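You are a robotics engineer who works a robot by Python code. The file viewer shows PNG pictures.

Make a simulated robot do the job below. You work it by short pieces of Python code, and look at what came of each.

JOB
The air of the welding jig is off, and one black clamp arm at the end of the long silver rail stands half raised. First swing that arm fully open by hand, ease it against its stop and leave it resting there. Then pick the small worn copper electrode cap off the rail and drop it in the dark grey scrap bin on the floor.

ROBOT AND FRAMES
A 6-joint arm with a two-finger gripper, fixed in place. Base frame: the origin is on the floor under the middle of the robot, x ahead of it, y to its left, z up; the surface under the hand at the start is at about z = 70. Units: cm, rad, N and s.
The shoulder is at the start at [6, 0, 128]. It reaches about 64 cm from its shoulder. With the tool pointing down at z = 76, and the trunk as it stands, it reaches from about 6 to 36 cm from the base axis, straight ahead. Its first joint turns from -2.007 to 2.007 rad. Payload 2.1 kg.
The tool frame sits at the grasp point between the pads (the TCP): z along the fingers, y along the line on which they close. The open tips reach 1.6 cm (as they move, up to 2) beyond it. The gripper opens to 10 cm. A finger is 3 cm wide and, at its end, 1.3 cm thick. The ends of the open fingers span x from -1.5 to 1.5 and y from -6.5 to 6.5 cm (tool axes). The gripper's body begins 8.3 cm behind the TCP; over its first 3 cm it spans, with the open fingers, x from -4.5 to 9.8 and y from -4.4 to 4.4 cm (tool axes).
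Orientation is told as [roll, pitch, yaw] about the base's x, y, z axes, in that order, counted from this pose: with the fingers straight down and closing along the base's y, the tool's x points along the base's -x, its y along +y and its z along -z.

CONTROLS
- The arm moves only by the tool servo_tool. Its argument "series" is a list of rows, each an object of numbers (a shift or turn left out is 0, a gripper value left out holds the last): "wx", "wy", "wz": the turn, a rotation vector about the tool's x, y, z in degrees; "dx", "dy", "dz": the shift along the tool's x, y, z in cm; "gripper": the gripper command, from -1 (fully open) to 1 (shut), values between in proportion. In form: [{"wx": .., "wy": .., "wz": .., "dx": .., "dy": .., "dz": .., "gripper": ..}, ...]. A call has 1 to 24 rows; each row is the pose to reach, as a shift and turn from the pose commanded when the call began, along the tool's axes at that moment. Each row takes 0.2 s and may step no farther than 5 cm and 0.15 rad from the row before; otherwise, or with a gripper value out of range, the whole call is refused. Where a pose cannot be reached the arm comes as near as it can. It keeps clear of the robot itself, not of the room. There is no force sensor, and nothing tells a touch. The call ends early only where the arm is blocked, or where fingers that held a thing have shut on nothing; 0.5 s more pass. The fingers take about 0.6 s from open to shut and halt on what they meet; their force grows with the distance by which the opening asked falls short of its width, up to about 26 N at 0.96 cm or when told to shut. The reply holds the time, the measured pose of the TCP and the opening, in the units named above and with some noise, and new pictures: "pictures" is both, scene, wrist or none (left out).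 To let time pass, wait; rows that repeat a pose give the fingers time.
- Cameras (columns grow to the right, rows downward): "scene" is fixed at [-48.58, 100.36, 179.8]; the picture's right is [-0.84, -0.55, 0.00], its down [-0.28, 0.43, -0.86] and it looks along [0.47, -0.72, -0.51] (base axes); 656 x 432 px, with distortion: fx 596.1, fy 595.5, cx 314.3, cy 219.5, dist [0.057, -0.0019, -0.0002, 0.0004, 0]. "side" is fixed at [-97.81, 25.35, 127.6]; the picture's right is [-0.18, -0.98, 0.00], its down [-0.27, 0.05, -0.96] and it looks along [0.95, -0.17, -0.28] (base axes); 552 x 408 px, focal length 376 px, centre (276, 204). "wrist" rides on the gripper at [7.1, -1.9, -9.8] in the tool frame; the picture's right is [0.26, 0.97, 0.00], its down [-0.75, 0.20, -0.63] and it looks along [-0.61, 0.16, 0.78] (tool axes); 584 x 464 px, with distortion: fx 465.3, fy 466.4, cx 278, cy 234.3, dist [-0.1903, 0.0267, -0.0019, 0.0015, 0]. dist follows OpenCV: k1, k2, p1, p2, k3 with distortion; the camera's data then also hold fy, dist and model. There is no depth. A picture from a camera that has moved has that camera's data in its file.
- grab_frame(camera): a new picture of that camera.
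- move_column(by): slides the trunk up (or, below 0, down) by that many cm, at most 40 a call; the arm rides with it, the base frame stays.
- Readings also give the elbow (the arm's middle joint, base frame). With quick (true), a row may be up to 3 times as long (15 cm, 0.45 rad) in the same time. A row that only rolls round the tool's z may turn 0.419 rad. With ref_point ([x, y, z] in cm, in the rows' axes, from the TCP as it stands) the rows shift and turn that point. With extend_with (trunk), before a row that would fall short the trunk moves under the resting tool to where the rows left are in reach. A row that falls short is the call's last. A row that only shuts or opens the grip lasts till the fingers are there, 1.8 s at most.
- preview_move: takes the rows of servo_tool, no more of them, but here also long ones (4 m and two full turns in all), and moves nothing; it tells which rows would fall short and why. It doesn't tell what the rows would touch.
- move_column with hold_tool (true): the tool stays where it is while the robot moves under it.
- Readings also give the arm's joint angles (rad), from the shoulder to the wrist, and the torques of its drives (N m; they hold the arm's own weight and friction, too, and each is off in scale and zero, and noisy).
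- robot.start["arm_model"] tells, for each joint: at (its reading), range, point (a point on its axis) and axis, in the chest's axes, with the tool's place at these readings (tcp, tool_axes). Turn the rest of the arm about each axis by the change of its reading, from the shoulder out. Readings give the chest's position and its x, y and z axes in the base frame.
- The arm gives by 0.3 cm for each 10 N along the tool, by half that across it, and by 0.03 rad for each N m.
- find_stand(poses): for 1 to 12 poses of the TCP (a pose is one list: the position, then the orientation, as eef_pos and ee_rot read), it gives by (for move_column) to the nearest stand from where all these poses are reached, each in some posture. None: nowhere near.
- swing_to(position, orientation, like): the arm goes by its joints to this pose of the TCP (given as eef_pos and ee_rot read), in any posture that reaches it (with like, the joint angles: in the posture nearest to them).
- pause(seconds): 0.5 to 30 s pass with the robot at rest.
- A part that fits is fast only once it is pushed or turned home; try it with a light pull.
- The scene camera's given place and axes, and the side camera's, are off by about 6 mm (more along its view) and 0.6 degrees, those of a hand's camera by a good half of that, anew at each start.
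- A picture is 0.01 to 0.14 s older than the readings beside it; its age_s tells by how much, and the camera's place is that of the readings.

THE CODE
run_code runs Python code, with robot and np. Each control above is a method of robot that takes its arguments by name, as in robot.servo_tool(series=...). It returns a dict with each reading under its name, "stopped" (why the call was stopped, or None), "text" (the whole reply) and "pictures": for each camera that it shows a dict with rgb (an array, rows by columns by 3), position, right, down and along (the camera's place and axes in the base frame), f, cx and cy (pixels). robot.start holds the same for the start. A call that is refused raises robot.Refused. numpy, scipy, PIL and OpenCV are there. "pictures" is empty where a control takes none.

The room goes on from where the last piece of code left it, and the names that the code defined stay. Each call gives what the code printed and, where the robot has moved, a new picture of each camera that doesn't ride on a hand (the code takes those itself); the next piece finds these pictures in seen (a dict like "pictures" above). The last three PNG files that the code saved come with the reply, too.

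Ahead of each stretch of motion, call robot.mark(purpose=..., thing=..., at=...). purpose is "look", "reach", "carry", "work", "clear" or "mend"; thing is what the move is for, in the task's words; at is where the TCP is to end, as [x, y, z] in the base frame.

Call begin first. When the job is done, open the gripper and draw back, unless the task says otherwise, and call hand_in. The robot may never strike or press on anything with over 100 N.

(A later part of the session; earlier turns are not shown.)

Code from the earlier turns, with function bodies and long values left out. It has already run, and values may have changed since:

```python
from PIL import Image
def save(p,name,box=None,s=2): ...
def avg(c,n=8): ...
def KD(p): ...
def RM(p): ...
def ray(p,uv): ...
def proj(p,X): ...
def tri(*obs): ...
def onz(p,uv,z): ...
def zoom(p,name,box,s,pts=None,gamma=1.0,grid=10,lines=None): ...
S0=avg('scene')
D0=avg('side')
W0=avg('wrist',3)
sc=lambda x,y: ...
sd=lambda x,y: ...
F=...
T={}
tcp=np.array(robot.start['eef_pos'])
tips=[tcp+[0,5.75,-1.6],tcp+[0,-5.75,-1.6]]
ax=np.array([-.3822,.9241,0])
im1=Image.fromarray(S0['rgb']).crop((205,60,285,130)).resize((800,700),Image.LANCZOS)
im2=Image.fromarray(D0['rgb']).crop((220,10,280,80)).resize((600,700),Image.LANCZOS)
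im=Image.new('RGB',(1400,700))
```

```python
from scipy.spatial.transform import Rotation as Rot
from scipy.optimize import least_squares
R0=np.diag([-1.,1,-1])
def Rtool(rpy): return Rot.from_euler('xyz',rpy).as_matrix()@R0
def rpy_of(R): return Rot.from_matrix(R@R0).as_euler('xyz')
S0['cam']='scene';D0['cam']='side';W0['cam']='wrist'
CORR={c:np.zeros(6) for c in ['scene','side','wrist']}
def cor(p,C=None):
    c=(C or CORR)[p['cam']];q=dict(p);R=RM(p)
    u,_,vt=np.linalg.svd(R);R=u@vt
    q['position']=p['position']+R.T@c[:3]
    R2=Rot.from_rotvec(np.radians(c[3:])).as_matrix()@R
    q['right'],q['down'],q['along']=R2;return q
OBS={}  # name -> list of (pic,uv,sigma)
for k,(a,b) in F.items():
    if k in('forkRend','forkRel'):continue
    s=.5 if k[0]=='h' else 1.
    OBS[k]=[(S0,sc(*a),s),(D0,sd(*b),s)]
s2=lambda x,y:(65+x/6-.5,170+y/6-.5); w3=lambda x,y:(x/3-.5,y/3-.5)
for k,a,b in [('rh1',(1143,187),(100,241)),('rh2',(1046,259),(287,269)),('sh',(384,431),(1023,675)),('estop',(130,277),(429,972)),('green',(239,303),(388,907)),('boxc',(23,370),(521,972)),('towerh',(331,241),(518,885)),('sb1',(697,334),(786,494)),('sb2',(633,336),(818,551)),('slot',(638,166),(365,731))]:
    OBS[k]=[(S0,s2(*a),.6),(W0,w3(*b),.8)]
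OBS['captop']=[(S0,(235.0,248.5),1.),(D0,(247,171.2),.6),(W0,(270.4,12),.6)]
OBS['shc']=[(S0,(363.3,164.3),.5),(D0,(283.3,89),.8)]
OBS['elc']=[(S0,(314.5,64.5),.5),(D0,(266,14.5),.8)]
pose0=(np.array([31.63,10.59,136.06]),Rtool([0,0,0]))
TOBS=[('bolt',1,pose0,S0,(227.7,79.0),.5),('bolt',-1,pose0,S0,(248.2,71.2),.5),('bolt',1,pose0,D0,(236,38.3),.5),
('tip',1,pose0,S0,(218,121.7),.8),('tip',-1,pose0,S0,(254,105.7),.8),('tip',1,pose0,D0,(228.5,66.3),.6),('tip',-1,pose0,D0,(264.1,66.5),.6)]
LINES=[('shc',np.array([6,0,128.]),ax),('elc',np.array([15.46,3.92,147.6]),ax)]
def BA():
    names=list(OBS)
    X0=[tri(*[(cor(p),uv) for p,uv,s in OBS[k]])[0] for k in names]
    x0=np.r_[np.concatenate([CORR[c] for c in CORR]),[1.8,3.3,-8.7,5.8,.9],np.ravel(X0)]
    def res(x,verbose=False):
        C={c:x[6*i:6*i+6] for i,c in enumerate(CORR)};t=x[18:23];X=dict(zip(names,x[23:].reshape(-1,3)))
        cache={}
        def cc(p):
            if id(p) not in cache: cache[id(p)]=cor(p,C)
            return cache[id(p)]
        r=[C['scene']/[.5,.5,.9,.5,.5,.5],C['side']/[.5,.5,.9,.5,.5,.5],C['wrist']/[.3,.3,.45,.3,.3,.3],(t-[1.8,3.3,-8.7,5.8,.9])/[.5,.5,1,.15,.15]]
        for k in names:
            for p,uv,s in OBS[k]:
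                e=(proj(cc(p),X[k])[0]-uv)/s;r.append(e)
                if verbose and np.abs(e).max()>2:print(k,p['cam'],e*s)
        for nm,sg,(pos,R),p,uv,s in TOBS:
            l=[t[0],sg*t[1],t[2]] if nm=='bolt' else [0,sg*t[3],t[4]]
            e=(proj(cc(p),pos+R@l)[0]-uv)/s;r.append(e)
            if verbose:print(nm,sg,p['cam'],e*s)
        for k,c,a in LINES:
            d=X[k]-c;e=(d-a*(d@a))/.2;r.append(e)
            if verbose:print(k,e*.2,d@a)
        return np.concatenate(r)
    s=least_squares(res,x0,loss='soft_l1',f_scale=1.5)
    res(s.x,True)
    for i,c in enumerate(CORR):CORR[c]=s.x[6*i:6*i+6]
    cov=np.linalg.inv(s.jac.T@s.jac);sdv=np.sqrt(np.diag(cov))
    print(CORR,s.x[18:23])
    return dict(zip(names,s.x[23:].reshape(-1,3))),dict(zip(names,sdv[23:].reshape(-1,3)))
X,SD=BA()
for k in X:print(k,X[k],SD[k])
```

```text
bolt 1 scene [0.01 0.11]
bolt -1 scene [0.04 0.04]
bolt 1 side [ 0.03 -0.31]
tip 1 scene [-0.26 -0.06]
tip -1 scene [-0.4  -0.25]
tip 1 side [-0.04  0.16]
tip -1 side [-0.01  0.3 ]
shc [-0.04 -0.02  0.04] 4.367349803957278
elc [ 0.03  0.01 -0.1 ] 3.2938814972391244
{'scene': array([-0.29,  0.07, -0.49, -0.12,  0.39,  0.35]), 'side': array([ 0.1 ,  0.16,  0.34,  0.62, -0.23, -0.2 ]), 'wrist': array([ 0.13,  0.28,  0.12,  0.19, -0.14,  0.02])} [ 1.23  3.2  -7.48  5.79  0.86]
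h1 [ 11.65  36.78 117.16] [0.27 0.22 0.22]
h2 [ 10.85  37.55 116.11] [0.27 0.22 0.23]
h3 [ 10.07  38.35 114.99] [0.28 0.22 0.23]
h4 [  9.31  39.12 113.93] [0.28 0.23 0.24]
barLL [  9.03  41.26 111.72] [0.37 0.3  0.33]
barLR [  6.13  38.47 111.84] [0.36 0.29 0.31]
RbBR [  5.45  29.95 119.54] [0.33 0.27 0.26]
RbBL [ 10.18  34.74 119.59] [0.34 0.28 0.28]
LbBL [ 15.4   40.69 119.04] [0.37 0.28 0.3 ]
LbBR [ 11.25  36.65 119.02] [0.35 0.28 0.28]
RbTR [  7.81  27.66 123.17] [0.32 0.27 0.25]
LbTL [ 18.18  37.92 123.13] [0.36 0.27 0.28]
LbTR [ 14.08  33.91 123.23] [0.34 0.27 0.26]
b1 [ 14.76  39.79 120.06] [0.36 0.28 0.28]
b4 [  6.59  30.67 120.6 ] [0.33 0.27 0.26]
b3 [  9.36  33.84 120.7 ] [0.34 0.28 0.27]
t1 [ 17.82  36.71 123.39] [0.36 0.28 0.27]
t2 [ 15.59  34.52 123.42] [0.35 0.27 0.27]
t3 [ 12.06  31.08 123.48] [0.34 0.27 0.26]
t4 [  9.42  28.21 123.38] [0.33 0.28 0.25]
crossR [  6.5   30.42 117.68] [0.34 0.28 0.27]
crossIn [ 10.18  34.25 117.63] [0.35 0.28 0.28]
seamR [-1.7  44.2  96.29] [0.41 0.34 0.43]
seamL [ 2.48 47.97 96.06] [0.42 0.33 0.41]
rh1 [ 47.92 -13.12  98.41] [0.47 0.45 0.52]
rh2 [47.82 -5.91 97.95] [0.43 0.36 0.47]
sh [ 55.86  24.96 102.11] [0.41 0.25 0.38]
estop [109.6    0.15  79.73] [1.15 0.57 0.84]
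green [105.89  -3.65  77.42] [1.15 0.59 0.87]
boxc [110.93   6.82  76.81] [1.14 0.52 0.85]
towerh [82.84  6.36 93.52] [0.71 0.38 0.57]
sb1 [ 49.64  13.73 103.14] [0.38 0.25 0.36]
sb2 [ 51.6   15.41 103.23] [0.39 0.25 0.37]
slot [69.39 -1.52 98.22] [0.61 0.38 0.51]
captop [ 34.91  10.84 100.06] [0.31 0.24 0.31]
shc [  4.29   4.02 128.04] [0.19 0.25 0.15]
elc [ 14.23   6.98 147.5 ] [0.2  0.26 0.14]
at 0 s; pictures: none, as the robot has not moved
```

```python
Sc,Dc,Wc=cor(S0),cor(D0),cor(W0)
for p,q in [('LbBL','RbBR'),('LbTL','RbTR'),('t1','t4'),('b1','b4'),('barLL','barLR'),('h4','h1')]:
    d=X[p]-X[q];print(p,q,np.degrees(np.arctan2(d[1],d[0])),np.linalg.norm(d),np.degrees(np.arcsin(d[2]/np.linalg.norm(d))))
al=np.radians(45.3);A=np.array([np.cos(al),np.sin(al),0]);U=np.array([A[1],-A[0],0]);Z=np.array([0,0,1.])
def onpl(p,uv,n,c):
    o,d=ray(p,uv);return o+d*(c-o@n)/(d@n)
ac=(X['barLL']+X['barLR'])@A/2;print('ac',ac,(X['seamL']@A,X['seamR']@A))
th=np.radians(44.4);E=np.cos(th)*U+np.sin(th)*Z;N=-np.sin(th)*U+np.cos(th)*Z
nt=X['h3']@N
for uv in [(520,592),(568,1055),(217,607),(260,1100),(468,606),(520,1055),(272,635),(306,1100),(407,522),(270,565)]:
    x=onpl(Sc,sc(*uv),N,nt-2);print('fork',uv,x@A-ac,x@E)
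piv=onpl(Dc,sd(376,982),A,ac-4.8);piv=piv+A*(ac-piv@A);print('piv',piv)
loc=lambda x:np.array([(x-piv)@E,(x-piv)@A,(x-piv)@N])
for k in F:
    if k in X:print(k,loc(X[k]))
for nm,uv,a in [('bar under low',(408,560),-2),('bar under up',(555,340),-2),('tongue top far',(560,345),-1.5),('tongue bottom far',(603,398),-1.5),('tongue bottom near',(512,540),-1.5),('fork el top',(510,548),-4.7),('fork el bot',(555,603),-4.7),('fork bot',(440,900),-4.7),
   ('blk1 tip',(790,192),-9.5),('blk1 tip2',(765,228),-9.5),('blk2 tip',(785,318),-9.5),('blk2 tip2',(760,355),-9.5),('blk2 root',(718,236),-9.5)]:
    print(nm,loc(onpl(Dc,sd(*uv),A,ac+a)))
# bin
rs=[(270+x/5-.5,250+y/5-.5) for x,y in [(143,310),(385,147),(634,310),(400,460),(220,415),(570,405),(220,195),(560,200)]]
rd=[(310+x/6-.5,250+y/6-.5) for x,y in [(140,170),(315,121),(500,155),(625,268),(560,343),(420,364),(240,328),(140,258)]]
def rr(x):
    return [np.linalg.norm(onz(p,uv,x[2])[:2]-x[:2])-x[3] for p,L in[(Sc,rs),(Dc,rd)] for uv in L]
s=least_squares(rr,[20,-30,55,15]);print('bin',s.x,s.fun);BIN=s.x
print('rail end',tri((Sc,sc(145,700)),(Dc,sd(592,853))), onz(Sc,sc(468,657),98),onz(Sc,sc(550,490),98))
print('cap base',onpl(Dc,(246.8,177.2),np.array([1,0,0]),34.2))
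print('mast',tri((Sc,(383,243)),(Dc,(251.5,131))))
```

```text
LbBL RbBR 47.19530534038196 14.653439625483212 -1.9489547473086002
LbTL RbTR 44.67252443945519 14.581177102817334 -0.14306715748911317
t1 t4 45.331189648660846 11.94838563981315 0.07924751551050375
b1 b4 48.13321660953683 12.255667236263399 -2.5415851894810393
barLL barLR 43.89500067315837 4.024307667464904 -1.7186004956800855
h4 h1 134.97589942629054 4.622276332067673 -44.308615735379355
ac 33.667475740252726 (np.float64(35.83642136190581), np.float64(30.227008448119385))
fork (520, 592) -5.341630086563633 61.989572488047024
fork (568, 1055) -5.1056027004190625 48.56629469658797
fork (217, 607) 3.622261731007555 62.69892304957627
fork (260, 1100) 3.776915334420309 48.63480438984396
fork (468, 606) -3.7448950740381015 61.77406858396612
fork (520, 1055) -3.725551017198157 48.76822174819306
fork (272, 635) 2.107124573713648 61.67093224400427
fork (306, 1100) 2.487861581237844 48.44098089086395
fork (407, 522) -2.223897959358357 64.5000091753094
fork (270, 565) 1.953691484413568 63.73503642665199
piv [ 4.66 42.75 99.36]
h1 [19.    0.67  6.3 ]
h2 [17.47  0.65  6.32]
h3 [15.89  0.68  6.31]
h4 [14.38  0.69  6.3 ]
barLL [11.62  2.01  5.92]
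barLR [11.63 -2.01  6.08]
RbBR [20.95 -8.55  7.72]
RbBL [20.98 -1.82  7.76]
LbBL [20.26  6.09  7.7 ]
LbBR [20.16  0.29  7.76]
RbTR [25.84 -8.51  8.01]
LbTL [25.93  6.07  7.88]
LbTR [25.93  0.34  8.01]
b1 [21.1  5.   8.3]
b4 [21.91 -7.23  8.27]
b3 [21.79 -3.03  8.51]
t1 [26.53  4.96  7.65]
t2 [26.52  1.84  7.7 ]
t3 [26.5  -3.09  7.81]
t4 [26.52 -6.99  7.63]
crossR [19.95 -7.47  6.1 ]
crossIn [19.86 -2.16  6.12]
seamR [-6.11 -3.44  1.68]
seamL [-6.04  2.17  1.29]
bar under low [11.38 -2.    4.86]
bar under up [19.97 -2.    4.73]
tongue top far [20.25 -1.5   4.13]
tongue bottom far [20.12 -1.5   1.77]
tongue bottom near [14.47 -1.5   1.8 ]
fork el top [12.78 -4.7   4.04]
fork el bot [12.55 -4.7   1.64]
fork bot [ 3.17 -4.7  -0.49]
blk1 tip [25.19 -9.5   5.94]
blk1 tip2 [23.72 -9.5   6.01]
blk2 tip [22.27 -9.5   3.69]
blk2 tip2 [20.78 -9.5   3.75]
blk2 root [22.28 -9.5   7.25]
bin [ 31.09 -38.38  50.18  16.53] [ 0.2   0.28  0.19  0.04  0.3  -0.52 -0.67  0.04  0.17 -0.05 -0.01  0.15  0.05 -0.05 -0.02 -0.09]
rail end (array([21.73, 34.67, 97.76]), [0.13708963348664427, 0.13708963348662986]) [13.64 27.17 98.  ] [16.9  18.12 98.  ]
cap base [34.2  11.09 98.04]
mast (array([ -6.29,  14.05, 118.29]), [0.05780484542785183, 0.05780484542786515])
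at 0 s; pictures: none, as the robot has not moved
```

```python
M=robot.start['arm_model'];q0=np.array(M['at']);PT=np.array(M['point']);AX=np.array(M['axis']);RG=np.array(M['range'])
JI=[0,1,3,4,5,6]
def fk(q,cz=128.):
    R=np.eye(3);t=np.zeros(3);pts=[]
    for i in range(7):
        pts.append(R@PT[i]+t+[0,0,cz])
        if i==2:continue
        Ri=Rot.from_rotvec(AX[i]/np.linalg.norm(AX[i])*(q[i]-q0[i])).as_matrix()
        t=t+R@(PT[i]-Ri@PT[i]);R=R@Ri
    return R@np.array(M['tcp'])+t+[0,0,cz],R@np.array(M['tool_axes']).T,np.array(pts)
def ik(p,R,qs,cz=128.):
    def f(x):
        q=np.zeros(7);q[JI]=x;a,b,_=fk(q,cz)
        return np.r_[a-p,20*Rot.from_matrix(b@R.T).as_rotvec()]
    s=least_squares(f,np.clip(np.array(qs)[JI],RG[JI,0]+1e-4,RG[JI,1]-1e-4),bounds=(RG[JI,0],RG[JI,1]))
    q=np.zeros(7);q[JI]=s.x;return q,np.linalg.norm(s.fun)
def EN(th):
    t=np.radians(th);return np.cos(t)*U+np.sin(t)*Z,-np.sin(t)*U+np.cos(t)*Z
def Rphi(phi):
    w,x=EN(phi);return np.array([x,A,-w]).T
def cp(th,e,n,a=0):
    E,N=EN(th);return piv+e*E+n*N+a*A
from scipy.spatial.transform import Slerp
pre=piv+U*24+Z*16
q=q0.copy()
sl=Slerp([0,1],Rot.from_matrix([R0,Rphi(12)]))
for t in np.linspace(0,1,9):
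    q,e=ik(tcp+(pre-tcp)*t,sl(t).as_matrix(),q);p=fk(q)[2];print(t,q,round(e,2),p[3],p[5])
for th,phi in [(44,0),(44,-10),(44,-16),(44,-22),(60,0),(75,15),(90,30),(105,45),(112,50),(120,46),(135,33)]:
    q,e=ik(cp(th,17.5,4.5),Rphi(phi),q);p=fk(q)[2];print(th,phi,q,round(e,2),p[3],p[5])
for uv in [(300,217),(303,220),(350,182),(385,265),(415,248)]: print(onz(Sc,uv,117.5))
```

```text
0.0 [-0.39  0.35  0.    0.82 -0.    1.97  0.39] 0.0 [ 15.58   3.93 147.46] [ 31.64  10.58 158.09]
0.125 [-0.37  0.4   0.    0.9   0.13  1.96  0.5 ] 0.0 [ 16.5    4.09 146.94] [ 33.86  10.9  155.17]
0.25 [-0.35  0.44  0.    1.02  0.27  1.91  0.58] 0.0 [ 17.34   4.16 146.44] [ 35.83  10.99 151.59]
0.375 [-0.34  0.49  0.    1.15  0.4   1.84  0.63] 0.0 [ 18.26   4.24 145.83] [ 37.44  10.92 147.4 ]
0.5 [-0.32  0.56  0.    1.28  0.53  1.77  0.64] 0.0 [ 19.36   4.39 144.97] [ 38.58  10.76 142.66]
0.625 [-0.31  0.64  0.    1.39  0.65  1.69  0.63] 0.0 [ 20.71   4.68 143.74] [ 39.16  10.59 137.44]
0.75 [-0.31  0.75  0.    1.49  0.79  1.64  0.58] 0.0 [ 22.27   5.13 141.96] [ 39.12  10.48 131.83]
0.875 [-0.31  0.89  0.    1.56  0.93  1.6   0.52] 0.0 [ 23.91   5.79 139.47] [ 38.41  10.5  125.96]
1.0 [-0.33  1.06  0.    1.58  1.07  1.6   0.45] 0.0 [ 25.36   6.69 136.15] [ 37.02  10.74 119.94]
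44 0 [-0.78  1.18  0.    1.7   1.56  1.57  0.26] 0.0 [ 21.25  14.94 133.45] [ 27.02  20.63 114.76]
44 -10 [-0.79  1.35  0.    1.56  1.61  1.74  0.23] 0.0 [ 21.5   15.54 129.88] [ 26.79  20.86 110.94]
44 -16 [-0.81  1.45  0.    1.47  1.65  1.84  0.23] 0.0 [ 21.28  15.87 127.67] [ 26.42  21.22 108.69]
44 -22 [-0.83  1.55  0.    1.36  1.7   1.93  0.25] 0.0 [ 20.77  16.14 125.43] [ 25.89  21.75 106.52]
60 0 [-0.93  1.11  0.    1.73  1.71  1.53  0.3 ] 0.0 [ 18.45  16.73 135.11] [ 23.75  23.87 116.77]
75 15 [-1.11  0.89  0.    1.76  1.72  1.19  0.5 ] 0.0 [ 14.45  16.8  139.47] [ 19.9   27.68 123.13]
90 30 [-1.3   0.82  0.    1.59  1.54  0.86  0.89] 0.0 [ 10.8   17.31 140.76] [ 15.01  32.52 127.87]
105 45 [-1.48  0.94  0.    1.17  0.97  0.72  1.6 ] 0.0 [  7.74  19.31 138.46] [  9.41  38.06 130.66]
112 50 [-1.54  1.07  0.    0.89  0.72  0.79  1.91] 0.0 [  6.56  20.61 135.76] [  7.09  40.35 130.76]
120 46 [-1.56  1.18  0.    0.82  0.83  0.75  1.82] 0.0 [  6.28  21.29 133.63] [  6.53  40.9  128.1 ]
135 33 [-1.55  1.41  0.    0.72  1.32  0.68  1.37] 0.0 [  6.39  22.01 128.61] [  6.72  40.72 120.54]
[ 13.2   13.85 117.5 ]
[ 11.99  14.51 117.5 ]
[ 12.82  -5.68 117.5 ]
[ -9.59  19.38 117.5 ]
[-11.65  11.19 117.5 ]
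at 0 s; pictures: none, as the robot has not moved
```

```python
D1=avg('side',24);D1['cam']='side'
zoom(D1,'a.png',(140,100,210,170),15,gamma=.45,grid=5)
zoom(D1,'b.png',(110,165,270,260),8,gamma=.55)
```

```text
at 0 s; pictures: a.png, b.png
```

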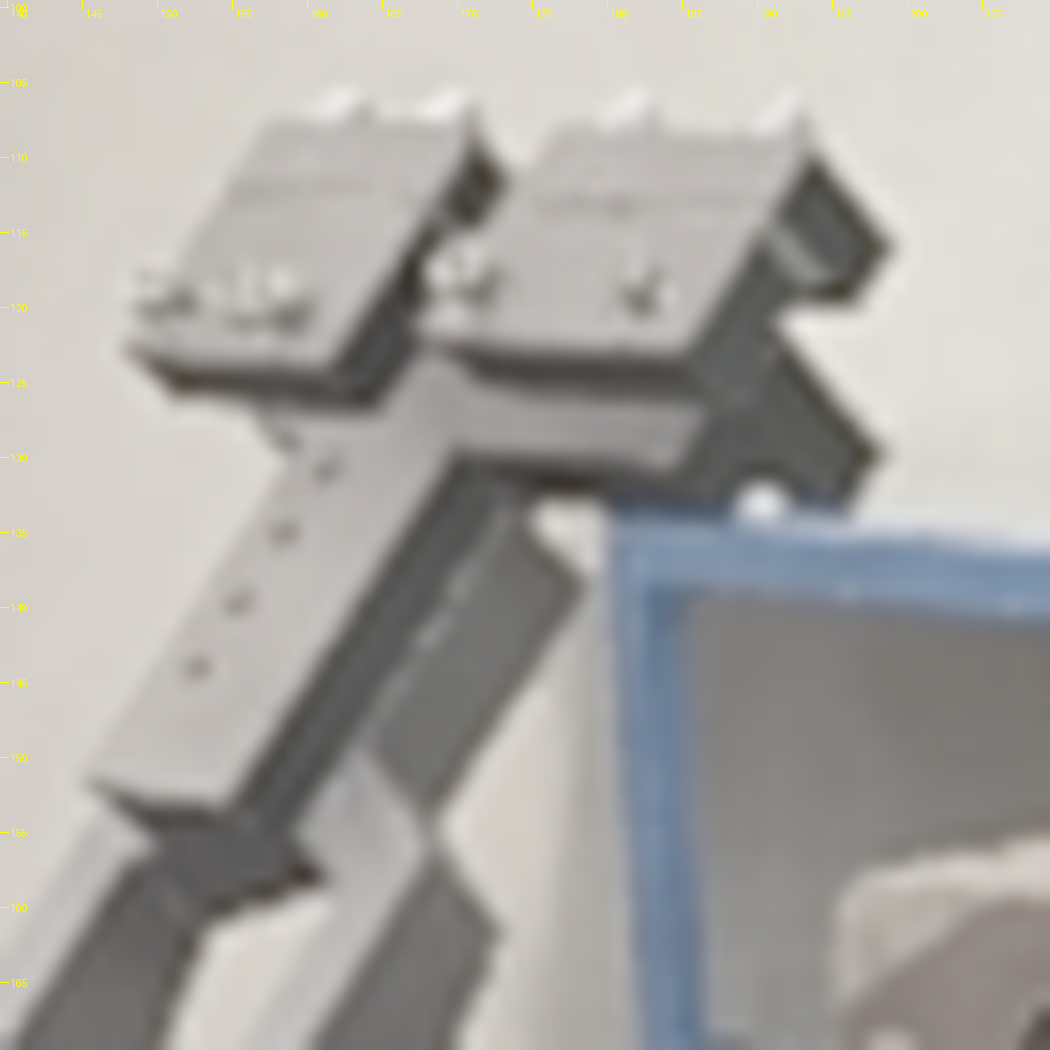

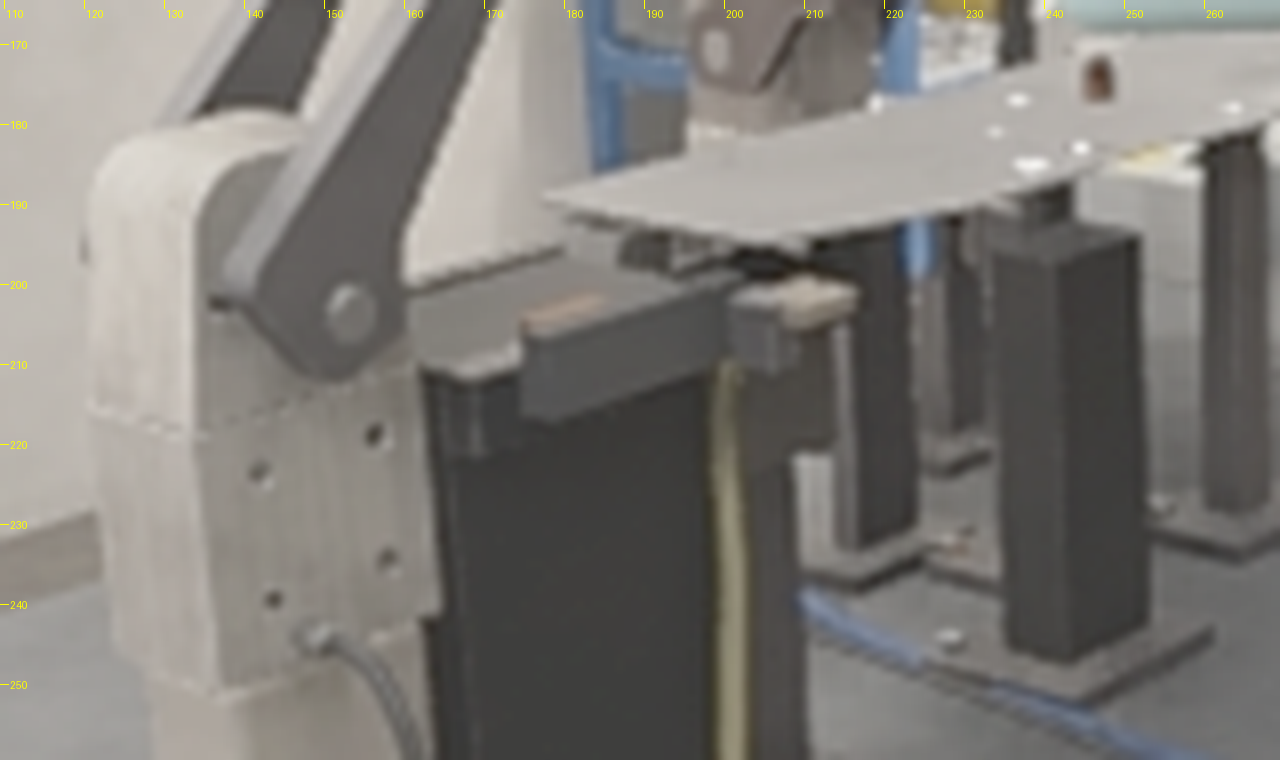

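```python
CMD=[np.array([31.62,10.58,136.06]),R0.copy()]
LOG=[]
def rows_of(poses):
    p0,Rr=CMD;rows=[]
    for ps in poses:
        p,R=ps[0],ps[1]
        d=Rr.T@(p-p0);w=np.degrees(Rot.from_matrix(Rr.T@R).as_rotvec())
        r=dict(dx=d[0],dy=d[1],dz=d[2],wx=w[0],wy=w[1],wz=w[2])
        if len(ps)>2 and ps[2] is not None:r['gripper']=ps[2]
        rows.append({k:float(v) for k,v in r.items()})
    return rows
def go(poses,**kw):
    r=robot.servo_tool(series=rows_of(poses),**kw)
    CMD[0],CMD[1]=np.array(poses[-1][0]),np.array(poses[-1][1])
    rep(r);LOG.append(r);return r
def rep(r):
    R=Rtool(r['ee_rot']);d=np.array(r['eef_pos'])-CMD[0]
    print('stopped',r['stopped'],'| pos',r['eef_pos'],'open',r['opening'],'| err tool',CMD[1].T@d,np.degrees(Rot.from_matrix(CMD[1].T@R).as_rotvec()))
    print('  q',r['joint angles'],'tau',r['joint torques'],'chest',r['chest position'],'t',r['clock'])
def ease(n,ramp=.3):
    t=(np.arange(n)+.5)/n;v=np.minimum(1,np.minimum(t,1-t)/ramp);return np.cumsum(v)/v.sum()
def line(p,R,n,g=None,start=None):
    p0,Rr=start or CMD
    sl=Slerp([0,1],Rot.from_matrix([Rr,R]))
    return [(p0+(p-p0)*t,sl(min(t,1)).as_matrix(),g) for t in ease(n)]
pre=piv+U*27+Z*15.6
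ps=line(pre,Rphi(0),18)
print(robot.preview_move(series=rows_of(ps))['text'])
```

```text
every row is in reach
at 0 s; pictures: scene, side
```

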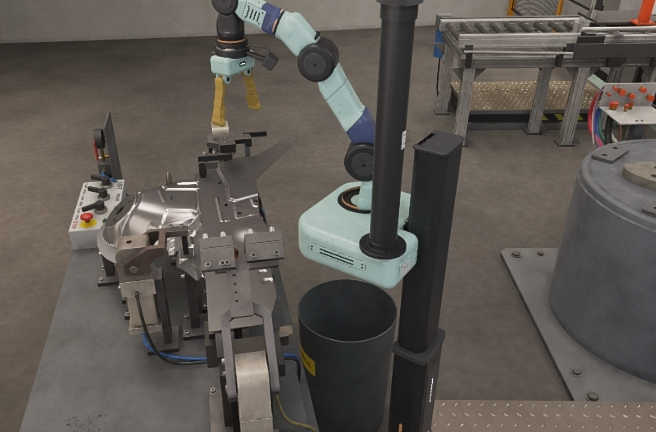

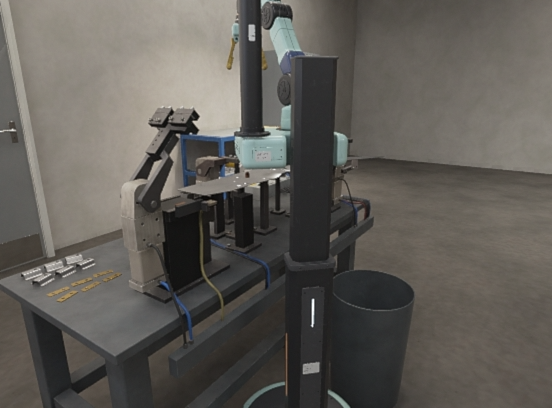

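```python
robot.mark(purpose='reach',thing='black clamp arm',at=[float(v) for v in pre])
r1=go(ps)
W1=avg('wrist',4);W1['cam']='wrist';S1=avg('scene',4);S1['cam']='scene';D2=avg('side',4);D2['cam']='side'
def box(th,e0,e1,a0,a1,n0,n1):
    c=lambda e,a,n:cp(th,e,n,a)
    L=[[c(e0,a0,n),c(e1,a0,n),c(e1,a1,n),c(e0,a1,n),c(e0,a0,n)] for n in(n0,n1)]
    L+=[[c(e,a,n0),c(e,a,n1)] for e in(e0,e1) for a in(a0,a1)];return L
zoom(cor(W1),'a.png',(0,0,584,464),2,gamma=.6,grid=20,lines=box(44.4,11.6,20,-2,2,4.3,6.2))
zoom(S1,'b.png',(180,130,330,330),5,gamma=.8)
zoom(D2,'c.png',(130,80,270,200),7,gamma=.7)
```

```text
stopped None | pos [23.82, 23.74, 114.9] open 10.0 | err tool [-0.06 -0.04  0.01] [ 0.01 -0.26 -0.08]
  q [-0.243, 1.295, 0.0, 1.328, 1.084, 1.829, 0.452] tau [-0.25, -9.79, 0.07, -0.93, 0.46, 0.97, 0.01] chest [0.05, 0.07, 127.97] t 4.0
at 4 s; pictures: scene, side, a.png, b.png, c.png
```

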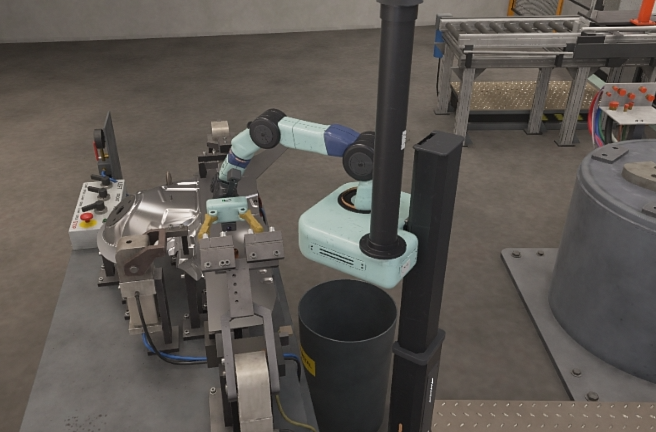

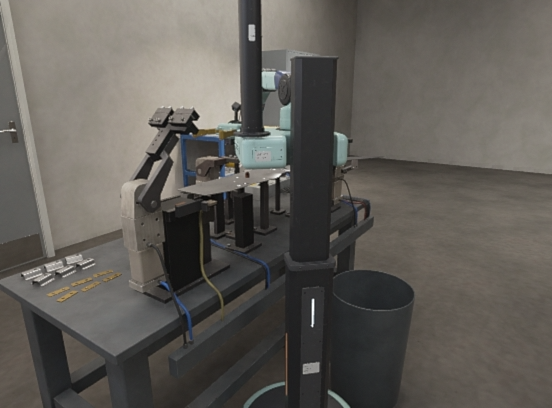

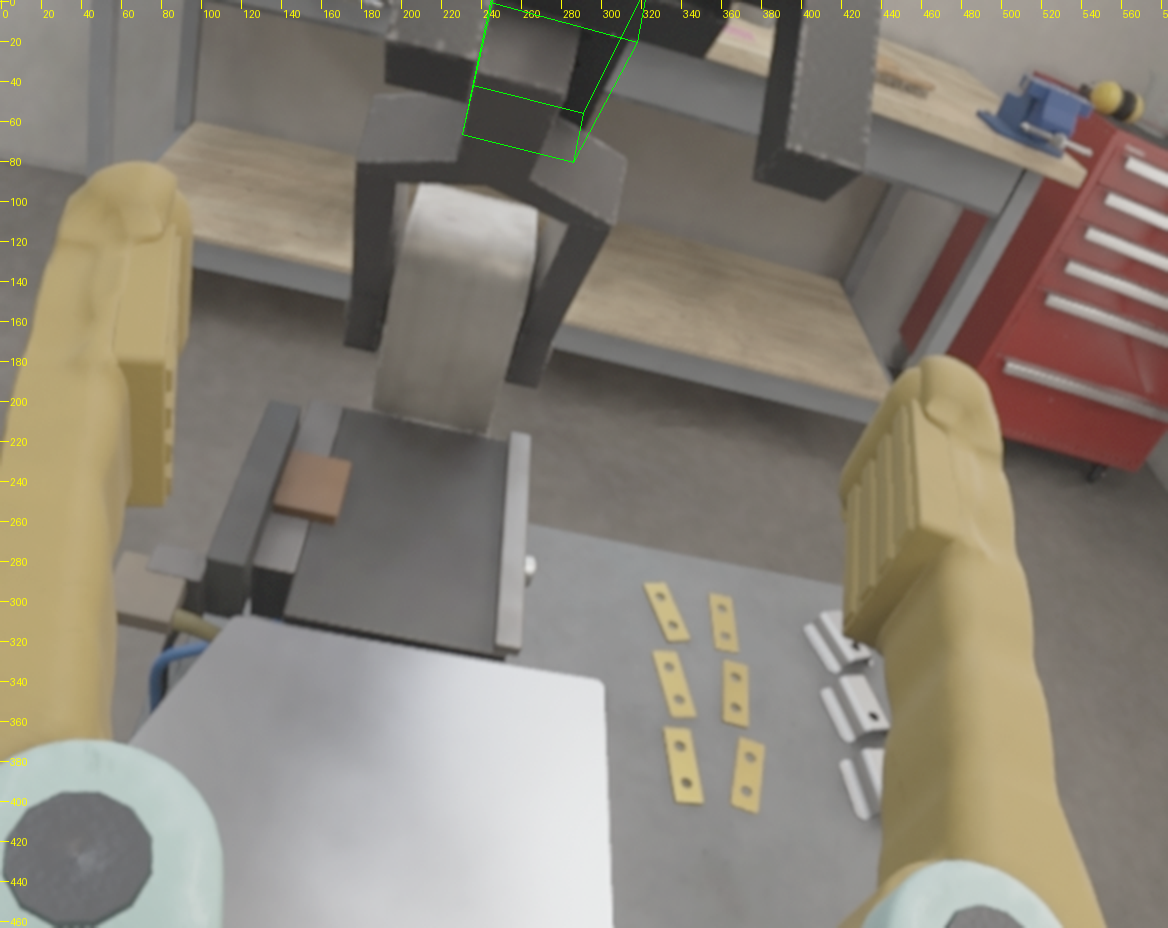

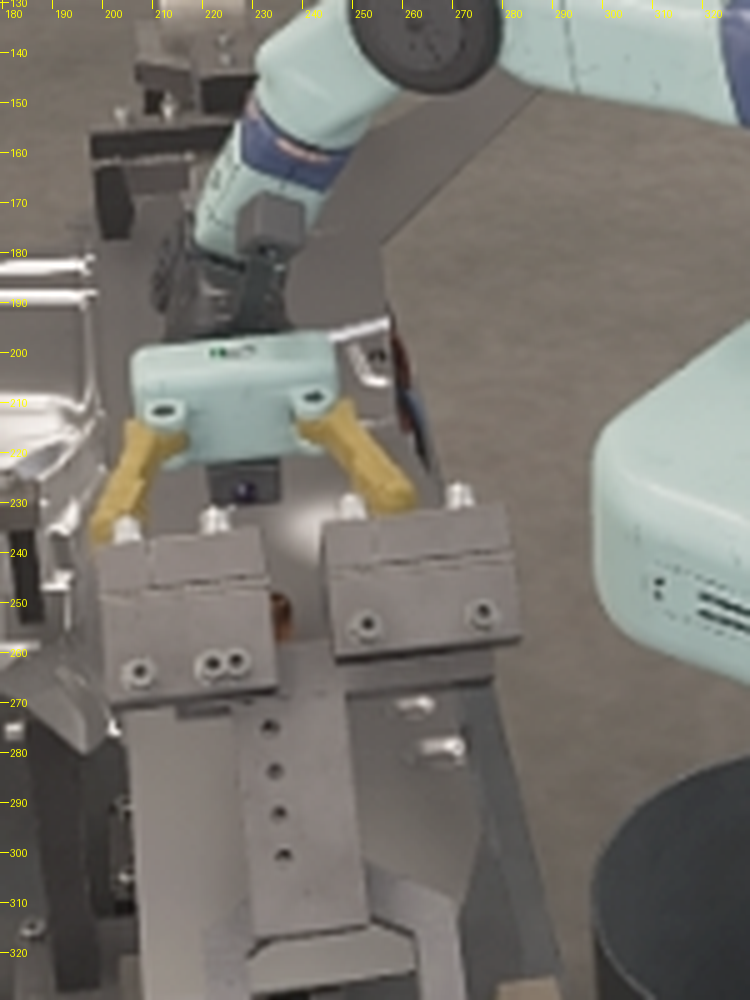

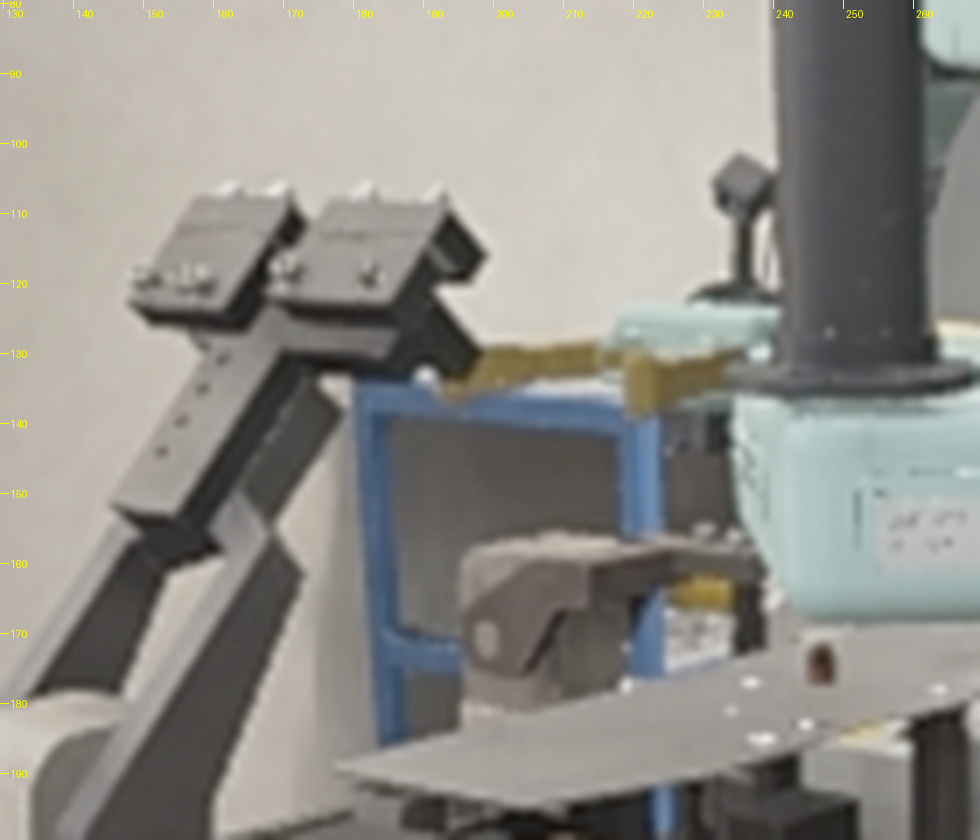

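```python
W1=avg('wrist',16);W1['cam']='wrist'
zoom(W1,'a.png',(160,0,450,200),5,gamma=.45,grid=10)
zoom(S1,'b.png',(195,190,275,250),12,gamma=.8,grid=5)
```

```text
at 4 s; pictures: a.png, b.png
```

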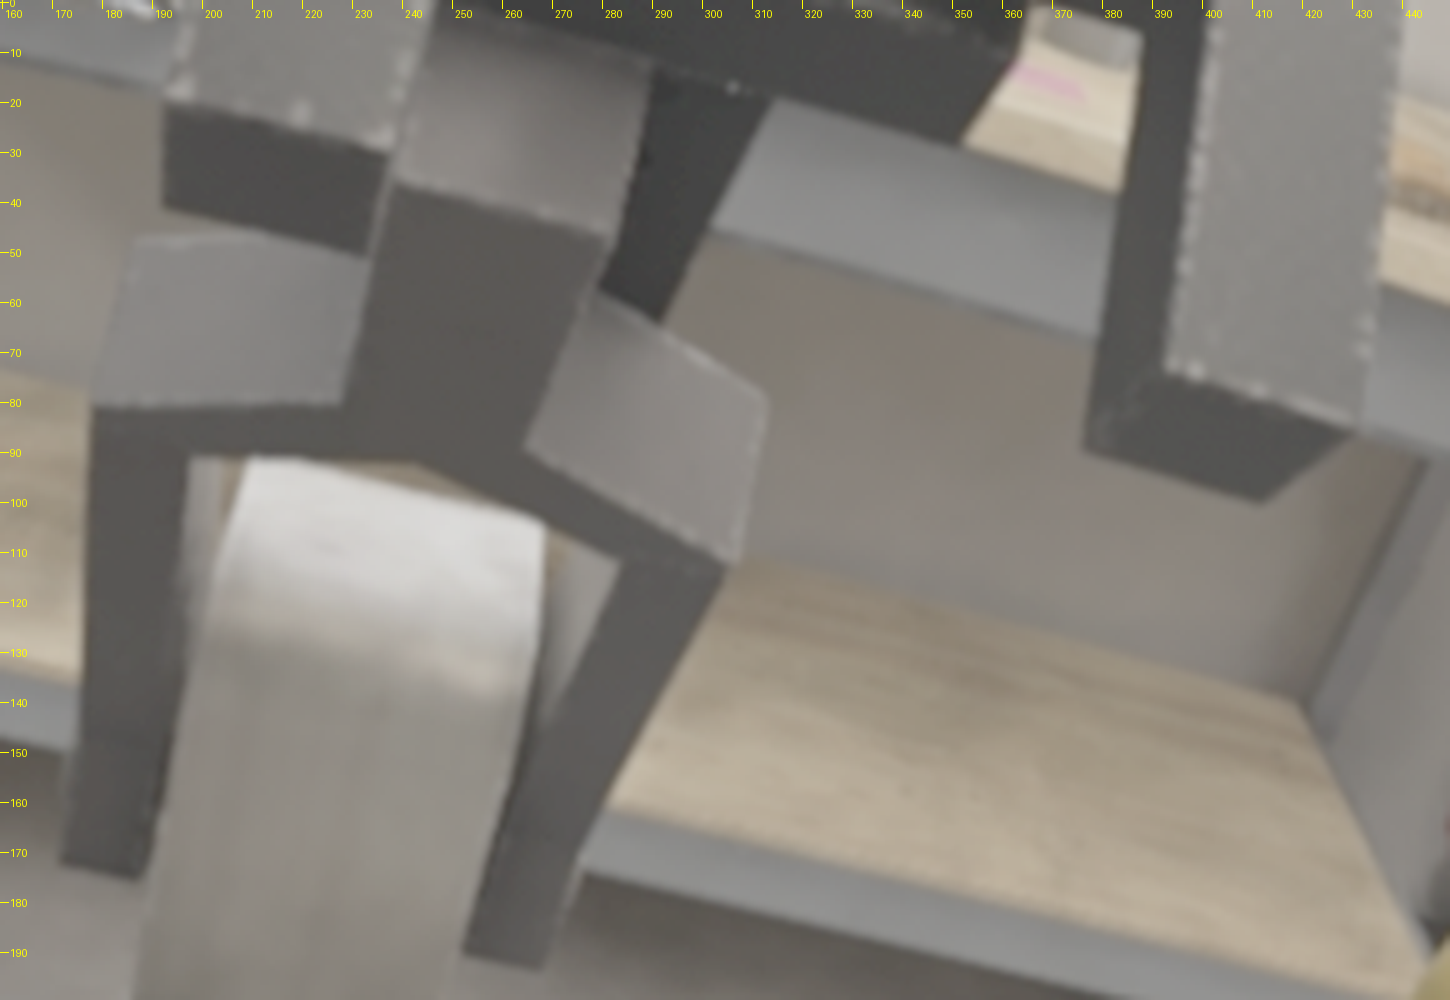

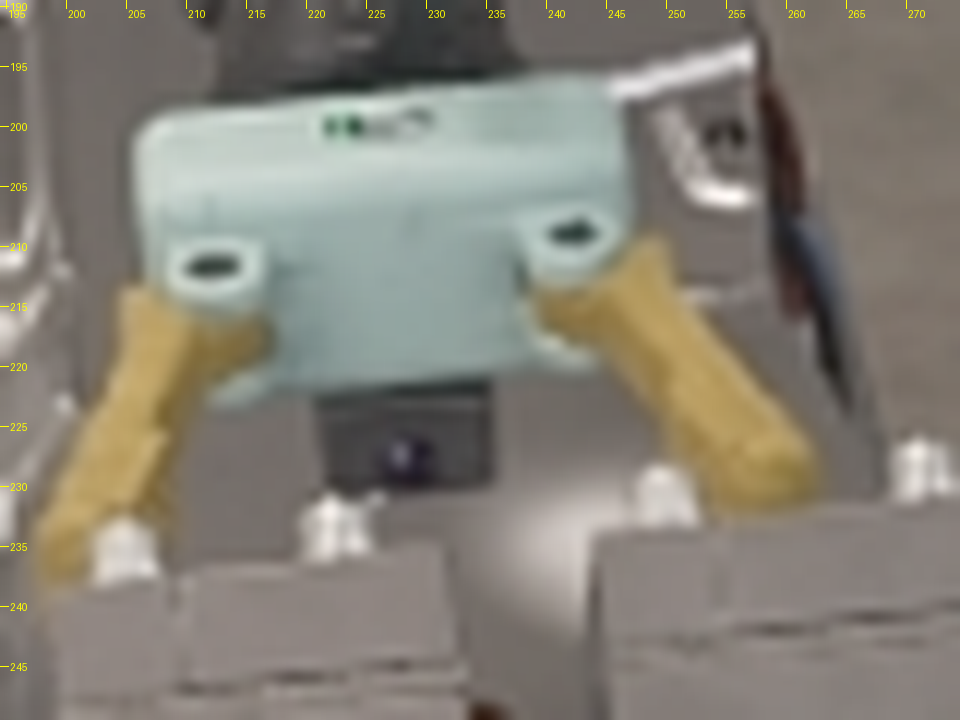

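```python
w5=lambda x,y:(160+x/5-.5,y/5-.5); d15=lambda x,y:(140+x/15-.5,100+y/15-.5); w2=lambda x,y:(x/2-.5,y/2-.5)
OBS['blk2']=[(W1,w5(165,100),1),(D1,d15(886,455),.5)]
OBS['tong']=[(W1,w5(395,183),1),(D1,d15(590,583),.5)]
OBS['elRt']=[(W1,w5(135,238),1),(D1,d15(430,840),.8),(S0,sc(520,575),1.5)]
OBS['elRb']=[(W1,w5(90,407),1),(D1,d15(502,928),.6)]
OBS['elLt']=[(W1,w5(768,398),1),(S0,sc(215,603),1.)]
OBS['railL']=[(W1,w2(604,680),1),(S0,sc(143,701),.7),(D0,sd(590,853),1.)]
OBS['railR']=[(W1,w2(236,616),1),(S0,sc(480,655),3)]
pose1=(np.array(r1['eef_pos']),Rtool(r1['ee_rot']))
s12=lambda x,y:(195+x/12-.5,190+y/12-.5)
TOBS+=[('bolt',1,pose1,S1,s12(213,266),.5),('bolt',-1,pose1,S1,s12(572,233),.5),('tip',-1,pose1,D2,(130+643/7-.5,80+384/7-.5),.7)]
X,SD=BA()
Sc,Dc,Wc=cor(S0),cor(D0),cor(W1)
for k in list(F)+['blk2','tong','elRt','elRb','elLt','railL','captop']:
    if k in X:print(k,loc(X[k]),X[k],SD[k])
E,N=EN(44.4)
for nm,uv,n in [('blk2b',(388,152),'blk2'),('blk2c',(162,207),'blk2'),('blk2d',(366,257),'blk2'),('Lblk a',(1166,370),'blk2'),('Lblk b',(1360,430),'blk2'),('Lblk c',(1082,448),'blk2'),('Lblk d',(1262,503),'blk2'),('tong2',(607,237),'tong'),('rootR',(342,403),'tong'),('rootL',(525,447),'tong'),('elLb',(735,563),'tong'),('elRb',(90,407),'tong')]:
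    print(nm,loc(onpl(Wc,w5(*uv),N,X[n]@N)))
for nm,uv in [('barL1',(775,100)),('barL2',(662,322)),('cross',(962,147)),('cross2',(1020,55)),('tongtop',(652,65))]:
    print(nm,loc(onpl(Wc,w5(*uv),N,X['elLt']@N)))
```

```text
bolt 1 scene [0.05 0.1 ]
bolt -1 scene [0.07 0.02]
bolt 1 side [ 0.01 -0.32]
tip 1 scene [-0.23 -0.03]
tip -1 scene [-0.37 -0.25]
tip 1 side [0.   0.18]
tip -1 side [0.01 0.24]
bolt 1 scene [0.01 0.08]
bolt -1 scene [-0.01 -0.02]
tip -1 side [-0.05  0.35]
shc [-0.05 -0.02  0.03] 4.382355855051574
elc [ 0.02  0.01 -0.09] 3.2717369032873216
{'scene': array([-0.3 ,  0.1 , -0.61, -0.12,  0.39,  0.31]), 'side': array([ 0.07,  0.2 ,  0.12,  0.64, -0.2 , -0.32]), 'wrist': array([ 0.09,  0.35,  0.07,  0.17, -0.16,  0.  ])} [ 1.24  3.2  -7.5   5.8   0.86]
h1 [18.96  0.71  6.39] [ 11.61  36.87 117.19] [0.2  0.17 0.16]
h2 [17.43  0.69  6.42] [ 10.8   37.65 116.14] [0.2  0.17 0.16]
h3 [15.85  0.71  6.41] [ 10.02  38.45 115.03] [0.21 0.17 0.17]
h4 [14.33  0.73  6.4 ] [  9.27  39.22 113.97] [0.21 0.18 0.17]
barLL [11.57  2.05  6.03] [  8.98  41.37 111.77] [0.32 0.25 0.27]
barLR [11.58 -1.97  6.18] [  6.08  38.57 111.88] [0.31 0.25 0.26]
RbBR [20.91 -8.52  7.79] [  5.41  30.03 119.56] [0.29 0.24 0.22]
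RbBL [20.94 -1.78  7.85] [ 10.14  34.82 119.62] [0.3  0.25 0.24]
LbBL [20.22  6.12  7.81] [ 15.35  40.79 119.09] [0.32 0.25 0.25]
LbBR [20.12  0.33  7.86] [ 11.2   36.74 119.06] [0.3  0.24 0.24]
RbTR [25.8  -8.49  8.08] [  7.78  27.73 123.19] [0.29 0.25 0.22]
LbTL [25.89  6.1   7.97] [ 18.14  38.   123.17] [0.32 0.25 0.24]
LbTR [25.89  0.37  8.09] [ 14.04  33.99 123.26] [0.31 0.25 0.23]
b1 [21.06  5.03  8.4 ] [ 14.71  39.88 120.1 ] [0.31 0.24 0.24]
b4 [21.87 -7.2   8.34] [  6.55  30.75 120.62] [0.29 0.24 0.22]
b3 [21.75 -3.    8.6 ] [  9.32  33.92 120.73] [0.3  0.25 0.24]
t1 [26.5   4.99  7.74] [ 17.78  36.79 123.43] [0.32 0.25 0.24]
t2 [26.48  1.87  7.79] [ 15.55  34.6  123.46] [0.31 0.25 0.23]
t3 [26.46 -3.06  7.88] [ 12.03  31.16 123.51] [0.3  0.25 0.23]
t4 [26.49 -6.96  7.7 ] [  9.39  28.28 123.4 ] [0.3  0.25 0.22]
crossR [19.91 -7.44  6.17] [  6.47  30.5  117.7 ] [0.3  0.25 0.23]
crossIn [19.82 -2.13  6.2 ] [ 10.14  34.34 117.66] [0.31 0.25 0.25]
seamR [-6.17 -3.38  1.8 ] [-1.75 44.34 96.34] [0.34 0.27 0.34]
seamL [-6.1   2.22  1.43] [ 2.42 48.1  96.12] [0.34 0.26 0.33]
blk2 [25.71 -3.7  -0.67] [ 15.45  26.88 116.87] [0.29 0.18 0.13]
tong [19.99 -1.91  2.16] [ 12.39  32.42 114.89] [0.24 0.18 0.13]
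elRt [12.25 -5.23  4.6 ] [  4.92  35.14 111.23] [0.26 0.2  0.14]
elRb [12.2  -5.23  2.12] [  6.12  33.95 109.42] [0.27 0.19 0.15]
elLt [12.37  3.7   4.51] [ 11.3   41.38 111.24] [0.22 0.23 0.14]
railL [ 11.4    6.38 -13.1 ] [21.45 35.11 97.98] [0.2  0.17 0.19]
captop [ 31.88  -1.37 -30.32] [ 34.96  10.84 100.  ] [0.18 0.16 0.26]
blk2b [25.73 -1.97 -0.67]
blk2c [23.96 -3.7  -0.67]
blk2d [23.92 -1.97 -0.67]
Lblk a [25.68  4.41 -0.67]
Lblk b [25.69  6.16 -0.67]
Lblk c [23.93  4.4  -0.67]
Lblk d [23.9   6.16 -0.67]
tong2 [19.99  0.34  2.16]
rootR [14.11 -1.97  2.16]
rootL [14.13  0.41  2.16]
elLb [12.02  3.73  2.16]
elRb [12.06 -5.26  2.16]
barL1 [19.6   1.85  4.51]
barL2 [13.77  1.86  4.51]
cross [19.74  3.95  4.51]
cross2 [21.7   3.9   4.51]
tongtop [19.61  0.46  4.51]
at 4 s; pictures: none, as the robot has not moved
```

```python
pv=onpl(cor(D1),(110+350/8-.5,165+312/8-.5),A,ac-5.4);pv=pv+A*(ac-pv@A);print('pivot',pv,loc(pv))
print('fork low in wrist',loc(onpl(Wc,w5(60,862),A,ac-5.25)),onpl(Wc,w5(60,862),U,(pv@U)+1.5),onpl(Wc,w5(543,968),U,(pv@U)+1.5), onpl(cor(D1),(110+330/8-.5,165+381/8-.5),A,ac-5.25))
BX={'tongue':(12,20,-1.95,.4,2.15,4.55),'bar':(11.6,21.7,-2,1.95,4.55,6.3),'cross':(19.8,21.7,-7.5,3.95,4.55,6.3),'fork':(0,14.1,-5.25,3.7,2.15,4.55),'pR':(23.9,25.7,-3.7,-1.95,-.7,6.3),'pL':(23.9,25.7,4.4,6.15,-.7,6.3),'head':(20.2,26.8,-8.5,6.1,4.8,8.5)}
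def gpts(op):
    P=[]
    for s in(1,-1):
        for t in np.linspace(0,1,12):
            z=1.9-t*9.4;yc=(op/2+.7)*(1-t)+3.2*t
            P+=[(x,s*(yc+y),z) for x in(-1.5,0,1.5) for y in(-.75,0,.75)]
    F_=np.array(P)
    B=np.array([(x,y,z) for x in np.linspace(-4.5,2.5,8) for y in np.linspace(-4.4,4.4,10) for z in np.linspace(-8.3,-12,5)]+[(4.4*np.cos(a),4.4*np.sin(a),z) for a in np.linspace(0,6.28,30) for z in(-11.8,-14)])
    rr_,dd,aa=np.array([.26,.97,0]),np.array([-.75,.2,-.63]),np.array([-.61,.16,.78])
    C=np.array([np.array([7.1,-1.9,-9.8])+rr_*i+dd*j+aa*k for i in np.linspace(-1.4,1.4,5) for j in np.linspace(-1.4,1.4,5) for k in(.3,-1,-2.5)])
    return {'fing':F_,'body':B,'cam':C}
def clear(p,R,op,th=44.4):
    out=[]
    Rm=Rot.from_rotvec(np.cross(U,Z)*np.radians(th-44.4)).as_matrix();E,N=EN(44.4)
    for g,Pn in gpts(op).items():
        Wp=(p+Pn@R.T-pv)@Rm+pv-piv;L=np.c_[Wp@E,Wp@A,Wp@N]
        for b,v in BX.items():
            lo=np.array(v[::2]);hi=np.array(v[1::2])
            out.append((round(float(np.linalg.norm(np.maximum(0,np.maximum(lo-L,L-hi)),axis=1).min()),2),g,b))
    return sorted(out)[:4]
from scipy.interpolate import PchipInterpolator,CubicSpline
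G=cp(44.4,16.6,5.1,-.03);gu,gz=(G-piv)@U,G[2];print(G,gu,gz)
def planar(keys,n,g=None,a=-.03,ramp=.3):
    k=np.array(keys,float);s=np.r_[0,np.cumsum(np.linalg.norm(np.diff(k*[1,1,.3],axis=0),axis=1))];f=PchipInterpolator(s/s[-1],k)
    out=[]
    for t in ease(n,ramp):
        u,z,phi=f(min(t,1));out.append((np.array([piv[0],piv[1],0])+U*u+Z*z+A*a,Rphi(phi),g))
    return out
ps=planar([(27,114.96,0),(20,112.2,-7),(13.5,113.0,-15),(gu,gz,-18)],14,g=-.4)
q=np.array(r1['joint angles'])
for p,R,g in ps:
    q,e=ik(p,R,q);print(p,clear(p,R,7),fk(q)[2][5])
print(robot.preview_move(series=rows_of(ps))['text'])
```

```text
pivot [ 4.2  43.21 99.64] [-0.27  0.    0.65]
fork low in wrist [ 0.3  -5.25 -1.71] [ 1.53 38.38 97.98] [ 7.95 44.86 97.97] [-0.15 40.13 97.5 ]
[ 10.53  36.9  114.62] 8.291963445286374 114.62320774891741
[ 23.68  23.89 114.81] [(6.06, 'fing', 'pL'), (6.06, 'fing', 'pR'), (10.49, 'fing', 'head'), (12.2, 'fing', 'tongue')] [ 39.32   8.42 114.74]
[ 23.21  24.35 114.39] [(5.48, 'fing', 'pL'), (5.48, 'fing', 'pR'), (10.17, 'fing', 'head'), (11.56, 'fing', 'tongue')] [ 38.85   8.88 114.09]
[ 22.44  25.12 113.74] [(4.61, 'fing', 'pL'), (4.61, 'fing', 'pR'), (9.69, 'fing', 'head'), (10.52, 'fing', 'tongue')] [ 38.07   9.65 113.05]
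[ 21.34  26.2  112.98] [(3.63, 'fing', 'pL'), (3.63, 'fing', 'pR'), (9.04, 'fing', 'tongue'), (9.1, 'fing', 'head')] [ 36.96  10.75 111.71]
[ 20.02  27.52 112.38] [(2.72, 'fing', 'pL'), (2.72, 'fing', 'pR'), (7.31, 'fing', 'tongue'), (8.22, 'fing', 'head')] [ 35.59  12.11 110.37]
[ 18.68  28.84 112.2 ] [(1.73, 'fing', 'pL'), (1.73, 'fing', 'pR'), (5.57, 'fing', 'tongue'), (6.92, 'fing', 'cross')] [ 34.19  13.49 109.41]
[ 17.32  30.19 112.32] [(1.69, 'fing', 'pL'), (1.69, 'fing', 'pR'), (3.84, 'fing', 'tongue'), (5.36, 'fing', 'cross')] [ 32.73  14.94 108.59]
[ 15.94  31.55 112.58] [(1.82, 'fing', 'pL'), (1.82, 'fing', 'pR'), (2.24, 'fing', 'tongue'), (3.82, 'fing', 'cross')] [ 31.21  16.44 107.85]
[ 14.56  32.92 112.92] [(1.53, 'fing', 'tongue'), (2.03, 'fing', 'pL'), (2.03, 'fing', 'pR'), (2.23, 'fing', 'cross')] [ 29.69  17.94 107.37]
[ 13.18  34.28 113.34] [(1.22, 'fing', 'cross'), (1.32, 'fing', 'tongue'), (1.58, 'fing', 'bar'), (1.69, 'fing', 'head')] [ 28.2   19.42 107.24]
[ 12.02  35.43 113.84] [(1.16, 'fing', 'tongue'), (1.18, 'fing', 'cross'), (1.23, 'fing', 'fork'), (1.38, 'fing', 'bar')] [ 26.97  20.64 107.37]
[ 11.2   36.24 114.26] [(0.93, 'fing', 'fork'), (0.99, 'fing', 'tongue'), (1.18, 'fing', 'cross'), (1.22, 'fing', 'bar')] [ 26.1   21.5  107.59]
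[ 10.7   36.74 114.53] [(0.92, 'fing', 'tongue'), (0.96, 'fing', 'fork'), (1.1, 'cam', 'pR'), (1.11, 'fing', 'cross')] [ 25.58  22.01 107.76]
[ 10.53  36.9  114.62] [(0.89, 'fing', 'tongue'), (0.92, 'cam', 'pR'), (1.04, 'fing', 'fork'), (1.11, 'fing', 'bar')] [ 25.41  22.18 107.82]
every row is in reach
at 4 s; pictures: scene, side
```

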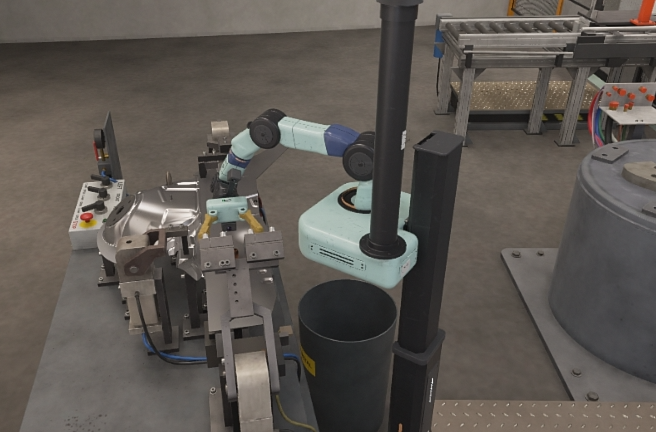

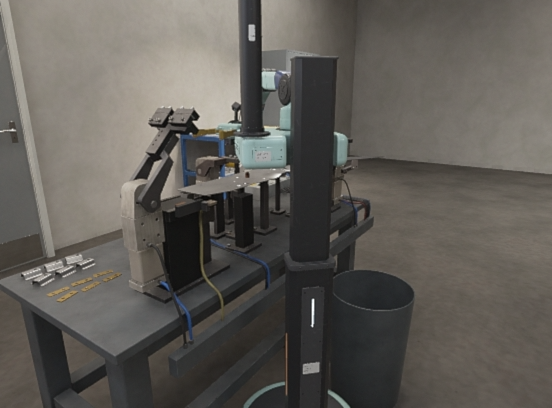

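```python
ps=planar([(27,114.96,0),(20,112.2,-7),(13.5,112.95,-15.5),(gu,gz,-19)],13,g=-.4)
robot.mark(purpose='reach',thing='black clamp arm',at=[float(v) for v in G])
r2=go(ps)
def look(n=3):
    o=[]
    for c in['scene','side','wrist']:
        p=avg(c,n);p['cam']=c;o.append(p)
    return o
S2,D3,W2=look()
zoom(cor(W2),'a.png',(0,0,584,464),2,gamma=.6,grid=20)
zoom(S2,'b.png',(185,200,305,360),6,gamma=.8)
zoom(D3,'c.png',(120,80,270,210),7,gamma=.7)
```

```text
stopped None | pos [10.45, 36.96, 114.72] open 6.98 | err tool [ 0.06 -0.02  0.13] [ 0.09 -0.28 -0.15]
  q [-0.855, 1.501, 0.0, 1.407, 1.709, 1.874, 0.239] tau [-0.55, -8.69, 0.08, -0.86, 0.27, 1.04, -0.02] chest [0.04, 0.08, 127.97] t 7.0
at 7 s; pictures: scene, side, a.png, b.png, c.png
```

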